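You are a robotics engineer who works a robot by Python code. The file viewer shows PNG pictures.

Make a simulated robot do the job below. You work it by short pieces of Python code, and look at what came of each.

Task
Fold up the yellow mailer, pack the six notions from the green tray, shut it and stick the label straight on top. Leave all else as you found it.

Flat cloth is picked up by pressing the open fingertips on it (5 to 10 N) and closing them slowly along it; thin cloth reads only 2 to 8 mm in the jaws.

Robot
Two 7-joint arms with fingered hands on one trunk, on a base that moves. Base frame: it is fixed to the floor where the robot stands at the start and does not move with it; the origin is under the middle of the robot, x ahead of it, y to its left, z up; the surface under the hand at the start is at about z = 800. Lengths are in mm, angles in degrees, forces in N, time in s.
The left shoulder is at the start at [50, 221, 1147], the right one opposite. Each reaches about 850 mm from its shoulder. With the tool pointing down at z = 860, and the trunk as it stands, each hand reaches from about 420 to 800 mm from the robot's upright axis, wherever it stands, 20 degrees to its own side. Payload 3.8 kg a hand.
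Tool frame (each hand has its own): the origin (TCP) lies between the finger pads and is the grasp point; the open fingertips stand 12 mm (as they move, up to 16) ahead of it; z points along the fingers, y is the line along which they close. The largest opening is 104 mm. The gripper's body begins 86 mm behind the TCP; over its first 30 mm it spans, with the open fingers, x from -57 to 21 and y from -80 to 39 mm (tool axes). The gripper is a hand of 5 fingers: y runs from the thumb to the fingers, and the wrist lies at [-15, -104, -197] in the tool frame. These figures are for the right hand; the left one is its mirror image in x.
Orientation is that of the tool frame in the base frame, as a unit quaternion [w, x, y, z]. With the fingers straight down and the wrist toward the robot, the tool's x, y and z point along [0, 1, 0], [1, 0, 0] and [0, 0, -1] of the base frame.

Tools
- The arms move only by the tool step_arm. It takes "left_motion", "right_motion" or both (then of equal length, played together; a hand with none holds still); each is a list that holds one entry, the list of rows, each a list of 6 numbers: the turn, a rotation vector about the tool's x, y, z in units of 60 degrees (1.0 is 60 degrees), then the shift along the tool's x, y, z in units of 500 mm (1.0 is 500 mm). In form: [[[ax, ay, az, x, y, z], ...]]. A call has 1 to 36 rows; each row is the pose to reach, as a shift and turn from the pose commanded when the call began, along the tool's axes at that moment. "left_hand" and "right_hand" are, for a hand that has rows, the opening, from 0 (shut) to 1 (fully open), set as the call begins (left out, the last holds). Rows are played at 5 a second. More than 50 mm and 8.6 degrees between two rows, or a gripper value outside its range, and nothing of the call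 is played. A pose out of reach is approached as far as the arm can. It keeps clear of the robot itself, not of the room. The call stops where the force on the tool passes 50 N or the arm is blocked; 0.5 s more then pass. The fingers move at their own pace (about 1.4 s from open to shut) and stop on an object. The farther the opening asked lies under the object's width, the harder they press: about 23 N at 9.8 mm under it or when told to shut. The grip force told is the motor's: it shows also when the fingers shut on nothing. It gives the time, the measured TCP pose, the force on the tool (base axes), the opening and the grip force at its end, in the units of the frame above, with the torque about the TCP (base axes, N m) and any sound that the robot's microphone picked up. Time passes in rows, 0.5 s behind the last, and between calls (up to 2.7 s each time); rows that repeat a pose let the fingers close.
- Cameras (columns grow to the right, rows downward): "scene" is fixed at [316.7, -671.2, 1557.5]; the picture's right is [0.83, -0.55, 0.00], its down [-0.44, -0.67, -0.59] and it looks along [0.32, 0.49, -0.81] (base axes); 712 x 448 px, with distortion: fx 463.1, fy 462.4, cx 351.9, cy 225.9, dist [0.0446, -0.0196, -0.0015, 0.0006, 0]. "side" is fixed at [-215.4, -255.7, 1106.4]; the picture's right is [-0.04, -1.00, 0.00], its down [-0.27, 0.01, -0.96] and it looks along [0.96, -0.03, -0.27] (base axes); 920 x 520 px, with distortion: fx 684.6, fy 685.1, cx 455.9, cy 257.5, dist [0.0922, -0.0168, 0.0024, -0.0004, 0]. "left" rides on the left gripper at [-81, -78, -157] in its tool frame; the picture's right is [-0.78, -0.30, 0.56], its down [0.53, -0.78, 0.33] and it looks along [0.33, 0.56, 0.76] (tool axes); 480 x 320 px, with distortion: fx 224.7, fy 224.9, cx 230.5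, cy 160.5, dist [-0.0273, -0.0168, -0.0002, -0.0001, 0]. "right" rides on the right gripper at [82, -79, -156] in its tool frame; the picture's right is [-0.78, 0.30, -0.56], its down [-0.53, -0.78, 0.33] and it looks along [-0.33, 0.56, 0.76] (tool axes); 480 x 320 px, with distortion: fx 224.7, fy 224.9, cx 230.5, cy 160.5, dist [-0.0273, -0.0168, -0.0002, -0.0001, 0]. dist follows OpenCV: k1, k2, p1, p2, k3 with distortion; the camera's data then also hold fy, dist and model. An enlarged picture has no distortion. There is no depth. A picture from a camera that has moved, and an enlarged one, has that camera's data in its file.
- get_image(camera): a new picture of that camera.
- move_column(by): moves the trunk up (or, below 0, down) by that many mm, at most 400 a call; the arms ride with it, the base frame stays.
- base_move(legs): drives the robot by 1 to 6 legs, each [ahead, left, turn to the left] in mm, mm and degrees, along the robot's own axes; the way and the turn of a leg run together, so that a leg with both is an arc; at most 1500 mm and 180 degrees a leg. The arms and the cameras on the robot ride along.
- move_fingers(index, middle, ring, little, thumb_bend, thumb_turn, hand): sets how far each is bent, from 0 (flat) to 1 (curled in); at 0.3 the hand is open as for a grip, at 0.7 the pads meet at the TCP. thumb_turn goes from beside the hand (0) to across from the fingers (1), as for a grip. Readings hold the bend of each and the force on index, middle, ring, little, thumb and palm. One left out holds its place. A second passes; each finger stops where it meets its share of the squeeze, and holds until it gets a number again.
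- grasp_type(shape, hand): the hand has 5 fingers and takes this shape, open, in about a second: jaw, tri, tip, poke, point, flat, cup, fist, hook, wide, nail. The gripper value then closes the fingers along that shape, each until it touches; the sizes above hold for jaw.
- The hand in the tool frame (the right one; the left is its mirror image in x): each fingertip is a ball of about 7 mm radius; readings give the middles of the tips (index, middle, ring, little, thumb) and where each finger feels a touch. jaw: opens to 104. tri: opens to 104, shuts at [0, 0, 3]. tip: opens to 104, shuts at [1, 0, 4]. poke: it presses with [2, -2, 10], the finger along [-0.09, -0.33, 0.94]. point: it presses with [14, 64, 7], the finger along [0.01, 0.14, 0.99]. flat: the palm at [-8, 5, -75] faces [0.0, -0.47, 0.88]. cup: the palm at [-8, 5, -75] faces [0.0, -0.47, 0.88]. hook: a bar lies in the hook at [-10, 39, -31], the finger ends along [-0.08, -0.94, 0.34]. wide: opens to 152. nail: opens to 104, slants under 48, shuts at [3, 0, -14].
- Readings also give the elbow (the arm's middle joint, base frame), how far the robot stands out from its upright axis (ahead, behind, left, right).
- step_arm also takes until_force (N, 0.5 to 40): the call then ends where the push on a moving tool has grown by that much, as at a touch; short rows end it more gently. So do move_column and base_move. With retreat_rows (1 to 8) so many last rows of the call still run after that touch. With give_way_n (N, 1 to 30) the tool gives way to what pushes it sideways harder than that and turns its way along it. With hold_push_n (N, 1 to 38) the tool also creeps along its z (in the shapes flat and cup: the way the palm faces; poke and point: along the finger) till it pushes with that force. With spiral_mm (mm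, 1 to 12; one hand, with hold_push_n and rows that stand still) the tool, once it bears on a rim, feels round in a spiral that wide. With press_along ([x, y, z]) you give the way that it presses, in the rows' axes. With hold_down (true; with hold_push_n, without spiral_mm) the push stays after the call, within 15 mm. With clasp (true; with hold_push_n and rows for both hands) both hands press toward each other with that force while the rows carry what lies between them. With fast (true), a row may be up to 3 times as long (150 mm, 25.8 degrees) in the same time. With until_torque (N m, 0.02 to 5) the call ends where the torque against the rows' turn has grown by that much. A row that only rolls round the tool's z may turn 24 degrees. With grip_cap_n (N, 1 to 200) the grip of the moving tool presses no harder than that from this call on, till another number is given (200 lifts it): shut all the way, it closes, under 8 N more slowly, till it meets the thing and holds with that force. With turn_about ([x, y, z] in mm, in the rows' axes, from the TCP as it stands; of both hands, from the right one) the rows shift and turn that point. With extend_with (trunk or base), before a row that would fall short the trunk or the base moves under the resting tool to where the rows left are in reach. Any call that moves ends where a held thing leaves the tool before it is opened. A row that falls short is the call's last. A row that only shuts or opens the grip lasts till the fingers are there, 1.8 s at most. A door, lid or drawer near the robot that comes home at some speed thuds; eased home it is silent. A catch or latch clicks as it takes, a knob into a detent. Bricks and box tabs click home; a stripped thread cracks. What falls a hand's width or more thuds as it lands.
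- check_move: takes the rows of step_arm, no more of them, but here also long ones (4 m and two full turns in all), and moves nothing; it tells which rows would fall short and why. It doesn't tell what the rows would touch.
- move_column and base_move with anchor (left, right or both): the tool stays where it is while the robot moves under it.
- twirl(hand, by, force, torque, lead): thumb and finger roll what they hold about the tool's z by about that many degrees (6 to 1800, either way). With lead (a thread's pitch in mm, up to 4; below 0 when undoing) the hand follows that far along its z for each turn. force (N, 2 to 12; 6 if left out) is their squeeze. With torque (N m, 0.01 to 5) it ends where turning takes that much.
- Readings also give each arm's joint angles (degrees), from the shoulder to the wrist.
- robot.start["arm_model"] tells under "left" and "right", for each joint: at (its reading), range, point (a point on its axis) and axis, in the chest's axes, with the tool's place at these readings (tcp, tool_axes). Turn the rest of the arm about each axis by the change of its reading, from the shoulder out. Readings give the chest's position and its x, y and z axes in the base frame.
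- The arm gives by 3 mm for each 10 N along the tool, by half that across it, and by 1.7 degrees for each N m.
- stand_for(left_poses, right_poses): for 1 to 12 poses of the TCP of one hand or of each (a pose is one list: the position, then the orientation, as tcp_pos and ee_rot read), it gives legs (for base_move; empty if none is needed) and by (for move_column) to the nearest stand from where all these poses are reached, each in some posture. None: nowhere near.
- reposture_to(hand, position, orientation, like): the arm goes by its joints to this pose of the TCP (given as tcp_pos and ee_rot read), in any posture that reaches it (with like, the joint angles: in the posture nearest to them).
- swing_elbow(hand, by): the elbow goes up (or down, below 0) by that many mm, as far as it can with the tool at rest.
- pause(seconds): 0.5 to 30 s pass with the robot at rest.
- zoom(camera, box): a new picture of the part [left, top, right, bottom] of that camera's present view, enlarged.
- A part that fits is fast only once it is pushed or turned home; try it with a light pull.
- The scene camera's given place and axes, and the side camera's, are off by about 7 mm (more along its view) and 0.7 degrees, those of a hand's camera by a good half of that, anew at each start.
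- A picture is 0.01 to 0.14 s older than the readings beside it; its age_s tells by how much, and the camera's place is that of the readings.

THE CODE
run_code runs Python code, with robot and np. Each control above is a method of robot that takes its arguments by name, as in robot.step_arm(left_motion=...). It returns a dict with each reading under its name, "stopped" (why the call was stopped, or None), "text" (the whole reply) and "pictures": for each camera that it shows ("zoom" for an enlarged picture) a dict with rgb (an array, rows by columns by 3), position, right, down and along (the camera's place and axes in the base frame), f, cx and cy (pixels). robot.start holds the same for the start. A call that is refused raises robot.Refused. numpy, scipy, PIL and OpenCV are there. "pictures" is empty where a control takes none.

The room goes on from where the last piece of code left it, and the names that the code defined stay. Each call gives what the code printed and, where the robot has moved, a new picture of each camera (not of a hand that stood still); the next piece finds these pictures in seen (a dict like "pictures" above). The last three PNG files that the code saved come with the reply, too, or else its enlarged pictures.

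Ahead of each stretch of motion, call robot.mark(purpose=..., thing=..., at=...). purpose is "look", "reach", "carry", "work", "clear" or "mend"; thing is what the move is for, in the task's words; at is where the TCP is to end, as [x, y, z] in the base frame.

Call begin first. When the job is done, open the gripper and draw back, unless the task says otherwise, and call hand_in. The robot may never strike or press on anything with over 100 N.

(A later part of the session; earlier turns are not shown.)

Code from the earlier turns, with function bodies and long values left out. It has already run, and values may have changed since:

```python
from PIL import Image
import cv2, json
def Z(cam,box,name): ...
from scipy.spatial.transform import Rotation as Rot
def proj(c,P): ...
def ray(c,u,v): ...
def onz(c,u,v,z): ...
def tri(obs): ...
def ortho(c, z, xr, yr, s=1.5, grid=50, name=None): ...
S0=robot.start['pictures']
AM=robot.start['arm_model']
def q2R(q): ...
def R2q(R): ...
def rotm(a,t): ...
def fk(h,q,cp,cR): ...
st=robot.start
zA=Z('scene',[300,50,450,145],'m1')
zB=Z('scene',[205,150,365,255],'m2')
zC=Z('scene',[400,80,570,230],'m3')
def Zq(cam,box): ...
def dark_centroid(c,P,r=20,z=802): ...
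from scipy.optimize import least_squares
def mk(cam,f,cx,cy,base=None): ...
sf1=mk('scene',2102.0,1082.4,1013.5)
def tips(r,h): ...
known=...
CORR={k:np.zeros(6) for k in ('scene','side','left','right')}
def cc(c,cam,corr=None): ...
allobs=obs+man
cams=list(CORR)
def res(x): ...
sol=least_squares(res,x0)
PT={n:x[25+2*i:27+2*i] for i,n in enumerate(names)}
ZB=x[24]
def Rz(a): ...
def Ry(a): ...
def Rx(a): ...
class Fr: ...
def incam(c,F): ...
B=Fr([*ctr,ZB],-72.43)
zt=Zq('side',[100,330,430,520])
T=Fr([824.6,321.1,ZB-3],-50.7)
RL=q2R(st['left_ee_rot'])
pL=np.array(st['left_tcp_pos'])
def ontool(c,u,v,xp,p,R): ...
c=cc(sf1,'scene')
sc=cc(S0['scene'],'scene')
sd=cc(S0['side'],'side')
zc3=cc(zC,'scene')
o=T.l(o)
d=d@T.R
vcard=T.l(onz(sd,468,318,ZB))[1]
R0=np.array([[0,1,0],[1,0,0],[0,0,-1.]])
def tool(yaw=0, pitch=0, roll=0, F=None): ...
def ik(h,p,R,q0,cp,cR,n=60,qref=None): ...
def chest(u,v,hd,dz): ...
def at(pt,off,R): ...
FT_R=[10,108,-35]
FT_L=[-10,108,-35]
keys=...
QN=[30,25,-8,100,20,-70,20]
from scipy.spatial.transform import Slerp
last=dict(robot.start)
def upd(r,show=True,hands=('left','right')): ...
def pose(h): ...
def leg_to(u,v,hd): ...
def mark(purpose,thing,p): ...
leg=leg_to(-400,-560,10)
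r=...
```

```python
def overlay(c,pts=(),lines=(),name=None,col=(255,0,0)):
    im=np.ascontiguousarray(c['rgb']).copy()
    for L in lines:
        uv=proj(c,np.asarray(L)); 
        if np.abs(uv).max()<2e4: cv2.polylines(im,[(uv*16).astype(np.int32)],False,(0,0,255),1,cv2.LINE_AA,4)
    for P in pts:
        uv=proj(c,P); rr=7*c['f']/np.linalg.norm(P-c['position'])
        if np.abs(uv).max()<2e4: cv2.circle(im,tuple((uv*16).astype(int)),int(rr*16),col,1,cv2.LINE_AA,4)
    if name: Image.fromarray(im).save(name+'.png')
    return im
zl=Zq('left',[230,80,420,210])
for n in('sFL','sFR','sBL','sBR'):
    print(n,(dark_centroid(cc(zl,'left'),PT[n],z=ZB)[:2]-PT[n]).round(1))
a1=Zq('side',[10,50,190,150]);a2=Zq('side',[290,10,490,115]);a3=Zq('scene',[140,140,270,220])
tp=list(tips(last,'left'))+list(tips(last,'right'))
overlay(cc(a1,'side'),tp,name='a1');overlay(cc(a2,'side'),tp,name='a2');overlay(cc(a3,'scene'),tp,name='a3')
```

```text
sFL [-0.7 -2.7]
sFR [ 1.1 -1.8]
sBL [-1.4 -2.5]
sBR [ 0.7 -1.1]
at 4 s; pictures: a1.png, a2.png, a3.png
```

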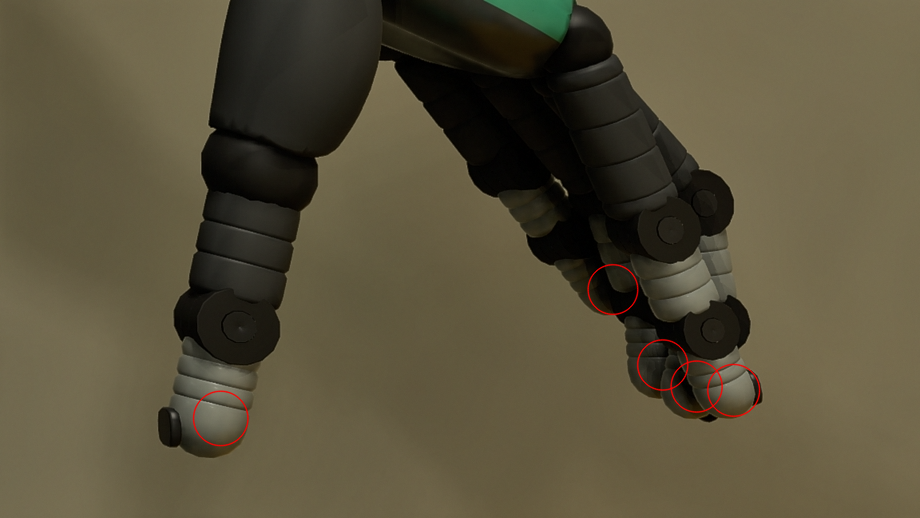

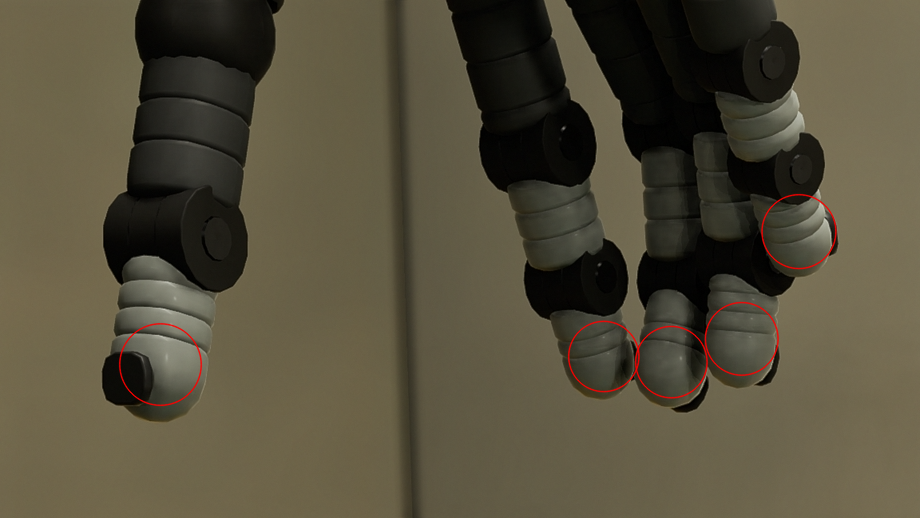

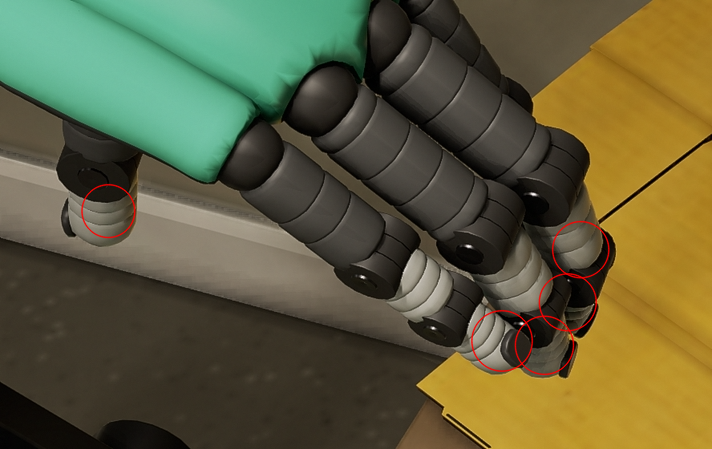

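```python
def dense(ws,blend=25,n=40):
    # ws: list of (p,R); polyline with rounded corners, densely sampled
    P=[np.asarray(w[0],float) for w in ws];Rs=[w[1] for w in ws]
    L=[max(np.linalg.norm(P[i+1]-P[i]),np.degrees(Rot.from_matrix(Rs[i].T@Rs[i+1]).magnitude())*5,1e-3) for i in range(len(P)-1)]
    s=np.r_[0,np.cumsum(L)];sl=Slerp(s,Rot.from_matrix(np.array(Rs)));P=np.array(P)
    ss=np.linspace(0,s[-1],max(int(s[-1]),20)+1)
    PP=np.stack([np.interp(ss,s,P[:,k]) for k in range(3)],1);Q=sl(np.clip(ss,0,s[-1])).as_quat()
    for i in range(1,len(Q)):
        if Q[i]@Q[i-1]<0:Q[i]*=-1
    X=np.c_[PP,Q];k=int(min(blend/(ss[1]-ss[0]),len(ss)//2-1))
    if k>0 and len(ws)>2:
        Xp=np.r_[2*X[0]-X[k:0:-1],X,2*X[-1]-X[-2:-k-2:-1]]
        w=np.hanning(2*k+3)[1:-1];w/=w.sum();X=np.stack([np.convolve(Xp[:,j],w,'valid') for j in range(7)],1)
    return ss,X
def sample(ws,n=None,step=32,blend=25,ease=True):
    ss,X=dense(ws,blend)
    if n is None: n=max(2,int(np.ceil(ss[-1]/step*(1.25 if ease else 1))))
    t=np.arange(1,n+1)/n
    if ease:
        a=.2;t=np.where(t<a,t*t/(2*a),np.where(t>1-a,1-a-(1-t)**2/(2*a),t-a/2))/(1-a)
    Y=np.stack([np.interp(t*ss[-1],ss,X[:,j]) for j in range(7)],1)
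    return [(y[:3],Rot.from_quat(y[3:]).as_matrix()) for y in Y]
def rows(h,poses,start=None):
    p0,Ra=start or pose(h)
    return [[float(x) for x in np.r_[np.degrees(Rot.from_matrix(Ra.T@R).as_rotvec())/60,Ra.T@(p-p0)/500]] for p,R in poses]
def nrows(ws,step): return max(2,int(np.ceil(dense(ws)[0][-1]/step*1.25)))
def plan(left=None,right=None,step=32,blend=25,n=None,ease=True):
    W={h:[pose(h)]+list(w) for h,w in(('left',left),('right',right)) if w is not None}
    n=n or max(nrows(w,step) for w in W.values())
    return {h:sample(w,n=n,blend=blend,ease=ease) for h,w in W.items()}
def play(P,show=True,**kw):
    a={h+'_motion':[rows(h,p)] for h,p in P.items()}
    return upd(robot.step_arm(**a,**kw),show,hands=list(P))
def chk(P):
    r=robot.check_move(**{h+'_motion':[rows(h,p)] for h,p in P.items()});print(r['text'][:900]);return r
def go(left=None,right=None,step=32,blend=25,n=None,ease=True,**kw): return play(plan(left,right,step,blend,n,ease),**kw)
Rl=tool(0,F=B);pl=B.w([-13,50,11])
P=plan(left=[(pl+[0,0,45],Rl),(pl+[0,0,8],Rl)],step=35)
chk(P)
mark('reach','yellow mailer',pl)
r=play(P)
r=go(left=[(pl+[0,0,-6],Rl)],n=4,ease=False,until_force=4);print(r['text'])
```

```text
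every row is in reach
left fingertips at the last pose, as now bent (base frame): [[757.0, -28.0, 820.0], [774.0, -24.0, 819.0], [790.0, -20.0, 823.0], [804.0, -12.0, 842.0], [728.0, 85.0, 821.0]]
t 6.8 stopped: None {}
  left T [ 175.6 -245.2   23.9] F [ 0.7 -0.3  0.5] w 103.7 ff [0.0, 0.0, 0.0, 0.0, 0.0, 0.0] q [40, 18, -19, 63, 42, -61, -28] elb [-244. -222.  224.]
t 8.2 stopped: stopped in row 4 (left hand): the force on the tool changed by as much as was asked; the commanded pose now lies on the row's line, as far along as the tool got {}
  left T [ 176.7 -248.1   15.5] F [-0.3 -0.2  0.2] w 103.8 ff [0.0, 0.5, 0.0, 0.0, 0.1, 0.1] q [40, 18, -19, 62, 42, -59, -29] elb [-247. -226.  222.]
clock: 8.2
left_tcp_pos: [744.5, 27.2, 813.9]
left_ee_rot: [0.002, 0.988, 0.153, 0.001]
left_ft_force: [-0.3, 0.1, 0.2]
left_wrist_torque: [-0.03, 0.01, -0.01]
left_gripper_width: 103.8
left_grasp_force: 0.0
left_shape: jaw
left_bend: [0.3, 0.3, 0.3, 0.3, 0.3, 0.97]
left_finger forces: [0.0, 0.5, 0.0, 0.0, 0.1, 0.1]
left_fingertips: [[-6.5, 58.5, 3.7], [10.9, 58.6, 3.7], [28.4, 59.9, -0.6], [43.0, 57.1, -18.7], [-0.9, -58.3, 1.9]]
left_touch: [-, [6.8, 61.7, 11.0], -, -, -]
left_joint angles: [39.6, 17.7, -18.8, 61.5, 42.1, -59.4, -29.1]
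left_elbow: [493.3, 369.3, 1020.1]
right_tcp_pos: [371.9, -212.6, 1089.5]
right_ee_rot: [-0.002, 0.907, 0.42, -0.002]
right_ft_force: [-1.3, 0.0, 0.0]
right_wrist_torque: [0.01, 0.01, 0.01]
right_gripper_width: 103.1
right_grasp_force: 0.1
right_shape: jaw
right_bend: [0.3, 0.3, 0.3, 0.3, 0.3, 0.97]
right_finger forces: [0.1, 0.0, 0.0, 0.1, 0.0, 0.0]
right_fingertips: [[5.2, 57.8, 3.3], [-10.8, 58.9, 4.1], [-27.9, 58.9, -0.4], [-42.7, 57.0, -19.5], [0.1, -59.0, 2.4]]
right_joint angles: [66.9, 60.4, -49.9, 118.3, -122.4, 86.6, -131.8]
right_elbow: [-25.1, -191.6, 1178.2]
left joints allow a turn about the tool's z of: [30.0, -110.0]
trunk travel left (down, up): [-305.0, 151.0]
robot x, y, heading: [137.7, 279.4, -40.3]
stands out: [707.0, 345.0, 366.0, 541.0]
chest position: [127.1, 285.0, 1233.9]
chest axes: [[0.7605, -0.6464, -0.062], [0.6476, 0.762, 0.0001], [0.0472, -0.0403, 0.9981]]
stopped in row 4 (left hand): the force on the tool changed by as much as was asked; the commanded pose now lies on the row's line, as far along as the tool got
at 8 s; pictures: scene, left, side
```

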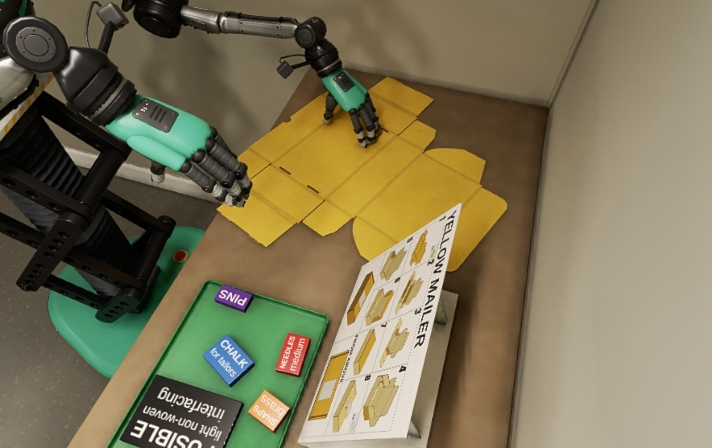

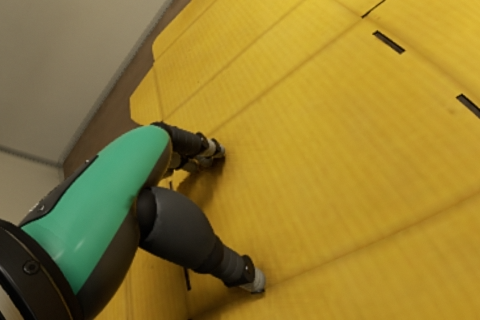

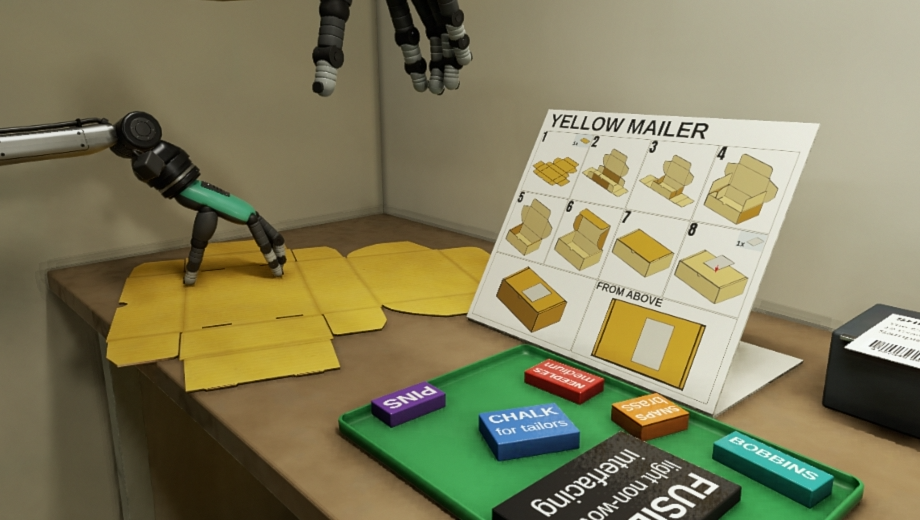

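```python
def TF(u,v,yaw,z=None): return Fr([*T.w([u,v,0])[:2],ZB if z is None else z],T.yaw+yaw)
grip_p=B.l(pose('left')[0]);print(grip_p)
b0=T.l(B.o);y0=B.yaw-T.yaw
def dragF(s): return TF(b0[0]+(45-b0[0])*s,b0[1]+(-372-b0[1])*(0.35*s+0.65*s*s),y0*(1-s))
ws=[(dragF(s).w(grip_p),tool(0,1,5,F=dragF(s))) for s in (0.0,0.1,0.2,0.3,0.4,0.5)]
mark('carry','yellow mailer',dragF(1).w(grip_p))
P=plan(left=ws,n=9,blend=8)
r=play(P,hold_push_n=8)
print(r.get('left_touch'),r['left_fingertips'])
def slots_fit(c,F,which=('sFL','sFR','sBL','sBR'),r=22):
    S={'sFL':(-42,122.2),'sFR':(-42,-122.2),'sBL':(42,122.2),'sBR':(42,-122.2)};A=[];Bq=[]
    for n in which:
        p=dark_centroid(c,F.w([*S[n],0])[:2],r=r,z=ZB);A.append(S[n]);Bq.append(p[:2]);print(n,(F.l(p)[:2]-S[n]).round(1))
    A=np.array(A);Bq=np.array(Bq);a=A-A.mean(0);b=Bq-Bq.mean(0)
    th=np.degrees(np.arctan2((a[:,0]*b[:,1]-a[:,1]*b[:,0]).sum(),(a*b).sum()));o=Bq.mean(0)-(Rz(th)[:2,:2]@A.mean(0))
    G=Fr([*o,ZB],th);print('box T',T.l(G.o).round(1),round(th-T.yaw,1));return G
zs=cc(Zq('scene',[180,90,420,260]),'scene')
ortho(incam(zs,dragF(.5)),0,(-180,410),(-320,320),s=1.3,grid=40,name='ob')
```

```text
[-11.61022028  49.3793877   12.49124804]
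t 10.5 stopped: None {}
  left T [ 106.9 -269.8   12.7] F [ 3.7  2.8 10.6] w 103.8 ff [0.1, 5.1, 0.0, 0.0, 5.5, 0.0] q [20, 21, -18, 90, 23, -61, -6] elb [-329. -223.  177.]
[None, [7.0, 63.0, 10.8], None, None, [-1.4, -60.7, 6.7]] [[-6.2, 58.7, 3.0], [10.8, 60.4, 3.2], [28.4, 59.9, -0.6], [43.0, 57.1, -18.7], [-1.4, -60.4, 0.8]]
at 10 s; pictures: scene, left, side, ob.png
```

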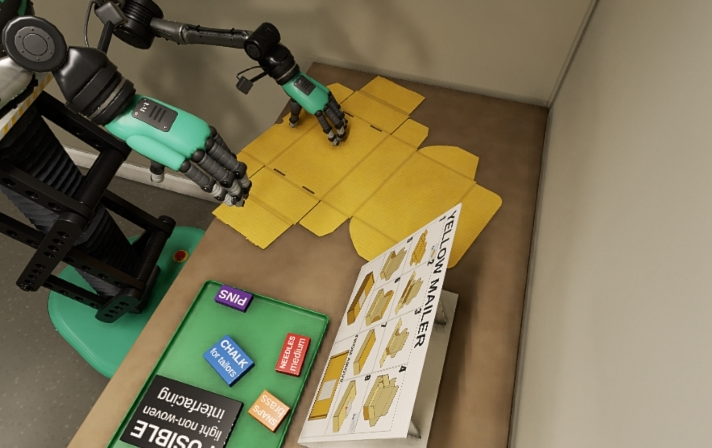

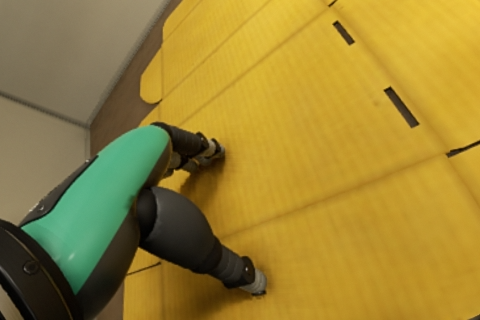

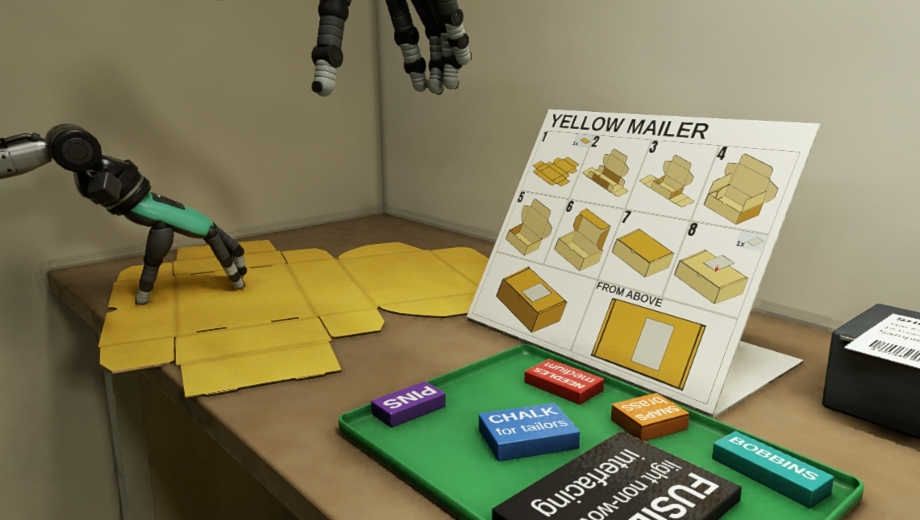

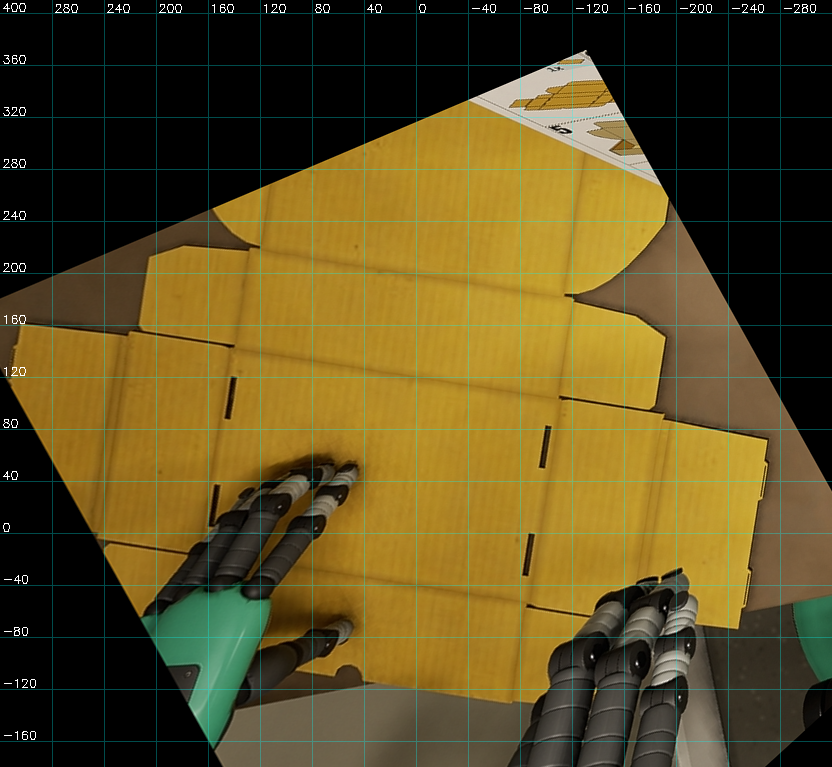

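```python
# recalibrate with the touched height (803) and more fingertips
known+= [(tp[4],'side',a1,(216,426)),(tp[0],'side',a1,(733,392)),(tp[9],'side',a2,(160,374)),(tp[5],'side',a2,(599,363)),(tp[6],'side',a2,(672,372)),(tp[7],'side',a2,(741,351)),(tp[8],'side',a2,(799,242)),(tp[9],'scene',a3,(106,215))]
for n in('sFL','sFR','sBL','sBR'):
    c=cc(zl,'left'); allobs.append((n,'left',zl,proj(c,dark_centroid(c,PT[n],z=ZB))))
def res2(x): return np.r_[res(x),(x[24]-803)/0.2]
sol=least_squares(res2,sol.x);x=sol.x
for i,k in enumerate(cams): CORR[k]=x[6*i:6*i+6]; print(k,CORR[k].round(2))
print(x[24],np.abs(sol.fun).max())
ZB=803.0
c=cc(zA,'scene');p1=onz(c,64,56,800);p2=onz(cc(zB,'scene'),10,362,800);p3=onz(cc(zt,'side'),650,515,800);p4=onz(cc(zt,'side'),258,176,800)
T=Fr([824.6,321.1,800],-50.7);print([T.l(p).round(1) for p in(p1,p2,p3,p4)])
zs=cc(Zq('scene',[260,100,400,210]),'scene')
B=slots_fit(zs,TF(154,-304.5,-19.9),which=('sFR','sBL','sBR'))
_=slots_fit(cc(Zq('left',[300,0,450,140]),'left'),B,which=('sFR','sBR'))
```

```text
scene [ 0.1  -0.58 -0.66 -0.72  0.3   5.45]
side [-0.02  0.23  0.14 -4.99 -1.49  2.67]
left [-0.01  0.11  0.23  2.4  -4.79  2.27]
right [0.02 0.14 0.04 3.51 2.55 0.85]
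803.0203027083729 2.176599076806578
[array([ 0.6, -3.9,  0. ]), array([  -1. , -606.2,    0. ]), array([  -1. , -799.3,    0. ]), array([  -2.6, -546.5,    0. ])]
sFR [ 2.1 -0.6]
sBL [ 1.9 -1.4]
sBR [ 2.1 -0.4]
box T [ 155.6 -305.9    3. ] -19.9
sFR [1.2 0.3]
sBR [ 0.2 -0.3]
box T [ 157.1 -306.5    3. ] -20.3
at 10 s; pictures: 045_zoom.png, 046_zoom.png
```

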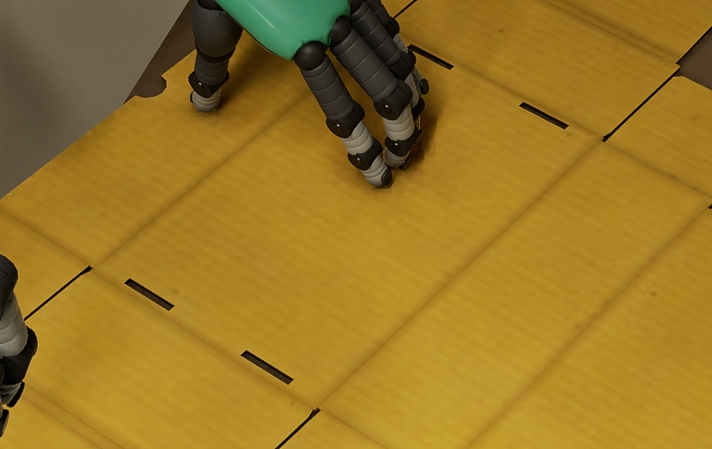

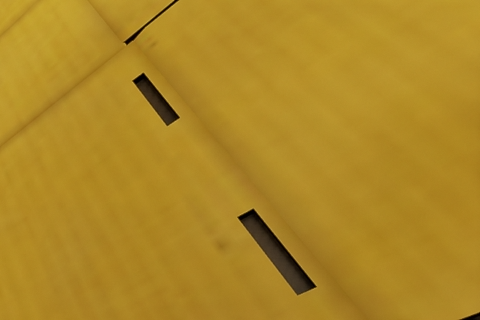

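```python
B=TF(156.2,-306.1,-20.0)
p,R=pose('left');Rl=tool(0,0.9,0,F=B);pl=B.w([-10,45,9.8])
mark('mend','yellow mailer',pl)
go(left=[(p+[0,0,16],R),(pl+[0,0,18],Rl)],step=25,blend=10)
r=upd(robot.grasp_type(shape='tip',hand='left'),hands=['left']);print(r['left_fingertips'],r['left_bend'])
ft=np.array(r['left_fingertips']);pit=np.degrees(np.arctan2(ft[0,2]-ft[4,2],ft[0,1]-ft[4,1]));print(pit)
Rl=tool(0,pit,0,F=B)
r=go(left=[(pl+[0,0,-6],Rl)],n=5,ease=False,until_force=5);print(r.get('left_touch'))
grip_p=B.l(pose('left')[0]);print(grip_p)
b0=T.l(B.o);y0=B.yaw-T.yaw
def dragF(s): return TF(b0[0]+(44-b0[0])*s,b0[1]+(-372-b0[1])*(0.35*s+0.65*s*s),y0*(1-s))
ws=[(dragF(s).w(grip_p),tool(0,pit,0,F=dragF(s))) for s in (0.0,0.1,0.2,0.3,0.4)]
P=plan(left=ws,n=7,blend=8);P['left']=[ws[0]]*2+P['left']
mark('carry','yellow mailer',dragF(1).w(grip_p))
r=play(P,hold_push_n=10)
print(r.get('left_touch'),r['left_fingertips'])
zs=cc(Zq('scene',[180,90,420,260]),'scene')
_=ortho(incam(zs,dragF(.4)),0,(-180,410),(-320,320),s=1.3,grid=40,name='ob')
```

```text
t 11.9 stopped: None {}
  left T [ 160.3 -260.9   23.8] F [ 0.2 -0.7  0.4] w 97.1 ff [0.0, 0.0, 0.0, 0.0, 0.1, 0.0] q [35, 19, -19, 71, 39, -62, -22] elb [-261. -225.  208.]
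t 12.9 stopped: None {}
  left T [ 160.6 -260.9   23.2] F [0.9 0.4 0.9] w 93.4 ff [0.1, 0.0, 0.0, 0.0, 0.0, 0.0] q [35, 19, -19, 71, 39, -62, -22] elb [-261. -223.  211.]
[[-0.2, 54.5, 4.2], [8.9, -3.2, -42.4], [24.9, -6.4, -52.3], [36.0, -8.5, -53.9], [-0.3, -60.3, 1.5]] [0.33, 0.9, 0.93, 0.91, 0.35, 0.97]
1.3473004377102127
t 14.7 stopped: stopped in row 5 (left hand): the force on the tool changed by as much as was asked; the commanded pose now lies on the row's line, as far along as the tool got {}
  left T [ 161.8 -261.9   11.7] F [-0.9  0.5  1.2] w 91.0 ff [0.0, 0.0, 0.1, 0.1, 1.6, 0.0] q [35, 18, -19, 69, 40, -59, -24] elb [-263. -223.  205.]
[None, None, None, None, [0.0, -60.0, 8.8]]
[-9.84943838 43.43476977  8.7       ]
t 17.1 stopped: None {}
  left T [ 112.4 -275.9   10.9] F [ 3.3  3.7 10.3] w 87.5 ff [0.0, 0.0, 0.0, 0.0, 11.7, 0.0] q [22, 21, -17, 87, 30, -62, -8] elb [-318. -226.  180.]
[None, None, None, None, [-3.0, -56.2, 8.2]] [[-0.2, 59.2, 2.1], [9.0, -3.8, -47.1], [25.1, -6.7, -56.5], [36.9, -8.2, -61.3], [-2.0, -54.5, 2.3]]
at 17 s; pictures: scene, left, side, ob.png
```

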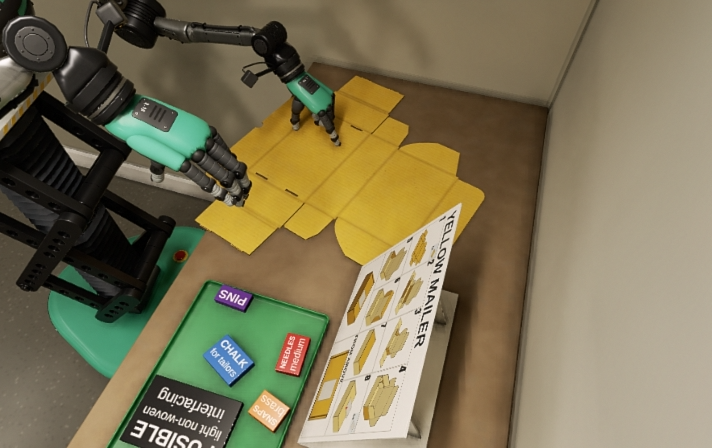

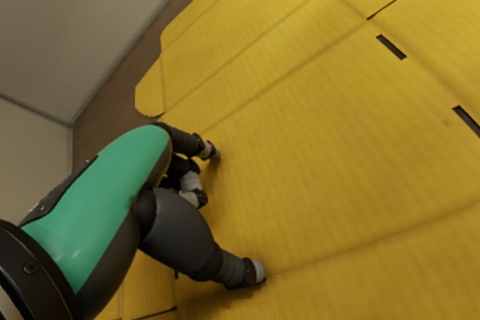

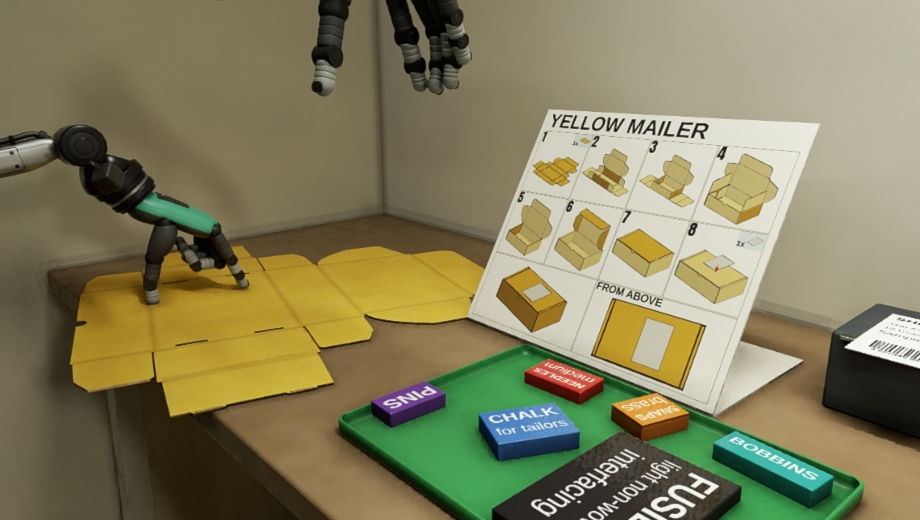

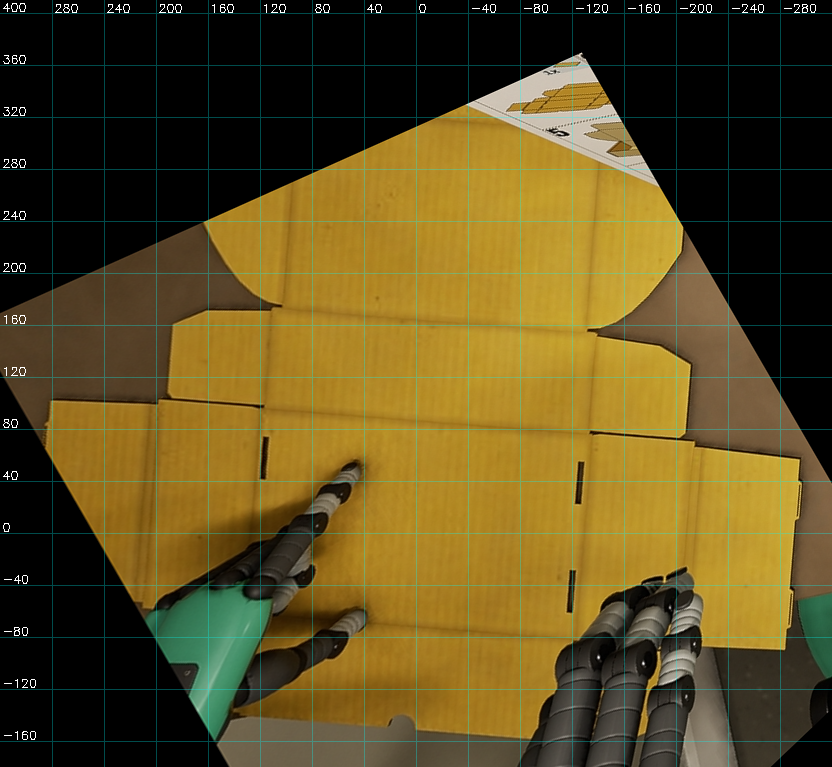

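```python
zs=cc(Zq('scene',[240,100,380,210]),'scene')
B=slots_fit(zs,TF(117.3,-322.6,-16.6),which=('sFR','sBL','sBR'))
z=Zq('side',[410,270,530,340]);Image.fromarray(z['rgb']).save('a1.png')
z=Zq('scene',[320,220,420,290]);Image.fromarray(z['rgb']).save('a2.png')
print(T.l(B.w([281,-187,0])),T.l(B.w([226,-187,0])),B.l(tips(last,'left')).round(1))
```

```text
sFR [ 1.3 -1.4]
sBL [ 0.5 -2.2]
sBR [ 0.8 -1.1]
box T [ 117.6 -324.4    3. ] -16.5
[ 333.94031793 -583.44916164    3.        ] [ 281.2044331  -567.83101671    3.        ] [[ 40.3  49.6   7.1]
 [-24.3  53.6  54.9]
 [-28.7  69.5  64.2]
 [-31.3  81.1  69. ]
 [-72.9  38.6   4.4]]
at 20 s; pictures: a1.png, a2.png
```

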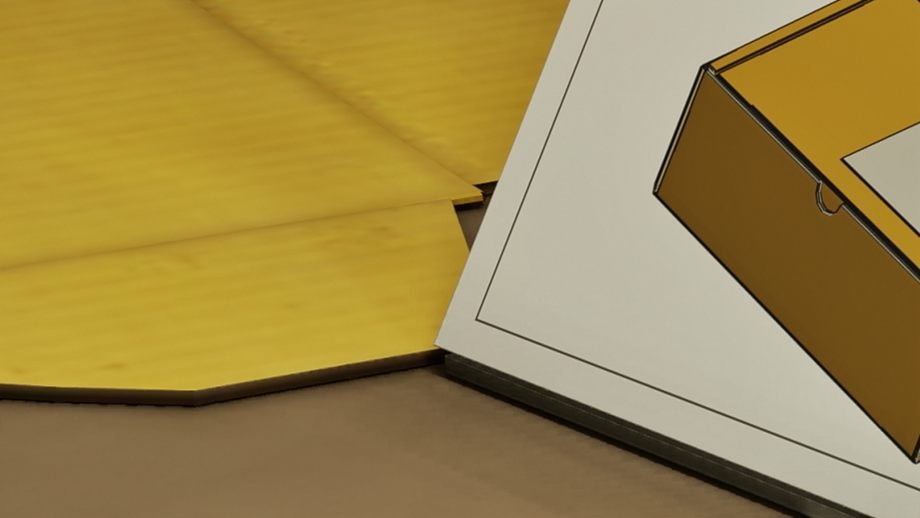

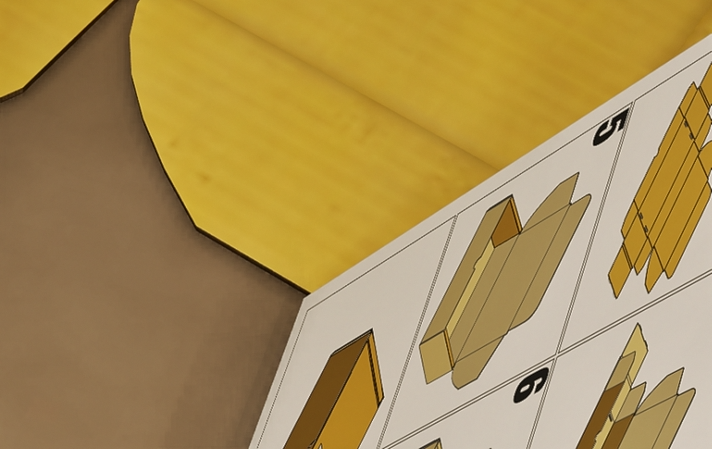

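```python
p,R=pose('left');grip_p=B.l(p);Rrel=B.R.T@R
hy=np.degrees(np.arctan2(Rrel[1,1],Rrel[0,1]));print(hy)
b0=T.l(B.o);y0=B.yaw-T.yaw
def dragF(s): return TF(b0[0]+(44-b0[0])*s,b0[1]+(-370-b0[1])*(s*s),y0*(1-min(1,s/0.85)))
ws=[(dragF(s).w(grip_p),tool(hy,-0.1,0,F=dragF(s))) for s in np.linspace(0,1,11)]
P=plan(left=ws,n=12,blend=8);P['left']=[ws[0]]*2+P['left']
mark('carry','yellow mailer',dragF(1).w(grip_p))
r=play(P,hold_push_n=12)
print(r.get('left_touch'),r['left_fingertips'])
zs=cc(Zq('scene',[150,100,400,290]),'scene')
_=ortho(incam(zs,dragF(1)),0,(-180,410),(-320,320),s=1.3,grid=40,name='ob')
```

```text
4.630858060030078
t 23.6 stopped: None {}
  left T [  25.2 -322.9   10.9] F [ 4.3  3.4 14.2] w 87.0 ff [5.9, 0.0, 0.1, 0.1, 11.3, 0.0] q [4, 16, -17, 111, 6, -69, 17] elb [-397. -259.  149.]
[[-1.4, 55.2, 9.2], None, None, None, [0.4, -56.8, 8.3]] [[-0.1, 52.6, 3.1], [9.0, -3.8, -47.1], [25.1, -6.7, -56.5], [36.9, -8.2, -61.3], [-1.0, -54.1, 2.2]]
at 24 s; pictures: scene, left, side, ob.png
```

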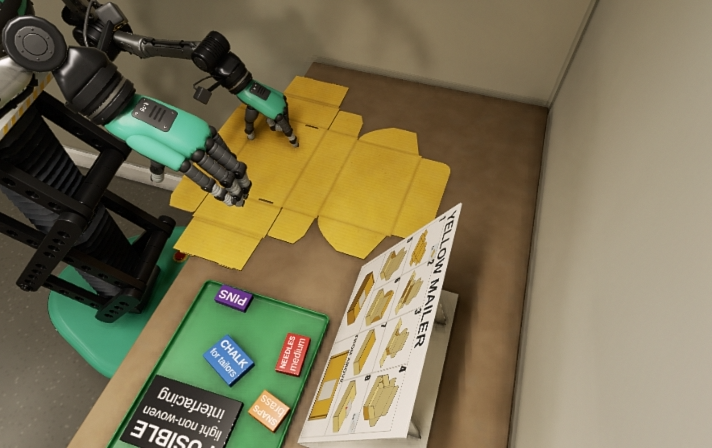

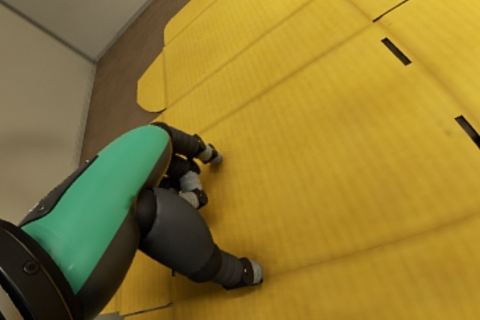

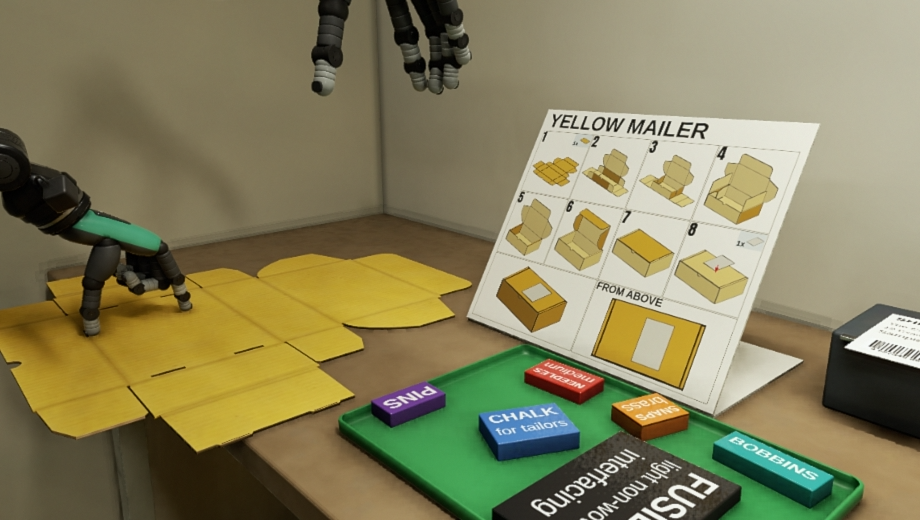

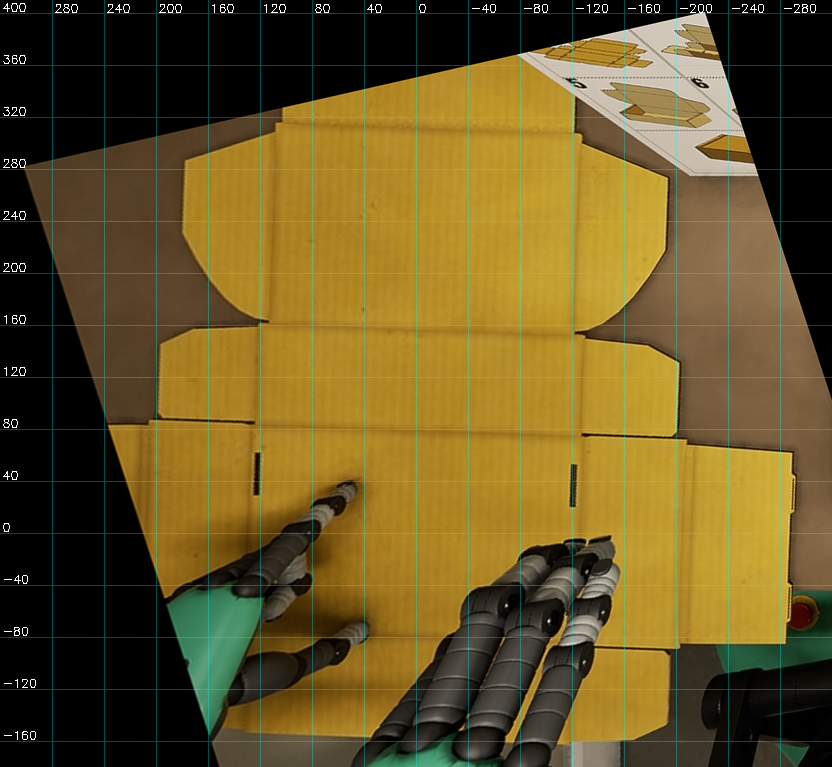

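```python
zs=cc(Zq('scene',[215,100,355,210]),'scene')
B=slots_fit(zs,TF(43,-367.5,-2),which=('sBL','sBR'))
_=slots_fit(cc(Zq('left',[330,10,480,170]),'left'),B,which=('sBR',))
mark('reach','yellow mailer',T.w([190,-620,60]))
r=upd(robot.grasp_type(shape='flat',hand='right'));print(r['right_fingertips'],r['right_bend'])
print(B.l(tips(last,'left')).round(1))
z=Zq('side',[230,0,530,130]);Image.fromarray(z['rgb']).save('a1.png')
```

```text
sBL [ 0.5 -0.7]
sBR [ 0.  -0.4]
box T [  43.2 -368.     3. ] -2.1
sBR [0.  0.4]
box T [ -40.4 -446.3    3. ] 50.7
t 27.1 stopped: None {}
  left T [  25.1 -322.7   11. ] F [ 2.9  3.9 14.4] w 86.4 ff [6.8, 0.1, 0.1, 0.0, 10.4, 0.0] q [4, 16, -17, 111, 6, -69, 17] elb [-400. -258.  148.]
  right T [ 125.6 -689.3  289.8] F [0.2 0.6 0.6] w 0.1 ff [0.0, 0.0, 0.1, 0.0, 0.0, 0.0] q [67, 60, -50, 118, -122, 87, -132] elb [-141. -982.  378.]
[[11.9, 92.3, -18.7], [-9.8, 103.3, -16.4], [-32.6, 92.8, -20.3], [-53.4, 70.9, -30.8], [47.1, 51.3, -43.7]] [0.03, 0.03, 0.04, 0.06, 0.33, 0.2]
[[ 32.5  50.8   5.6]
 [-25.3  53.2  55. ]
 [-30.2  68.9  64.3]
 [-33.2  80.5  69. ]
 [-73.4  37.1   5.1]]
at 27 s; pictures: scene, right, side, a1.png
```

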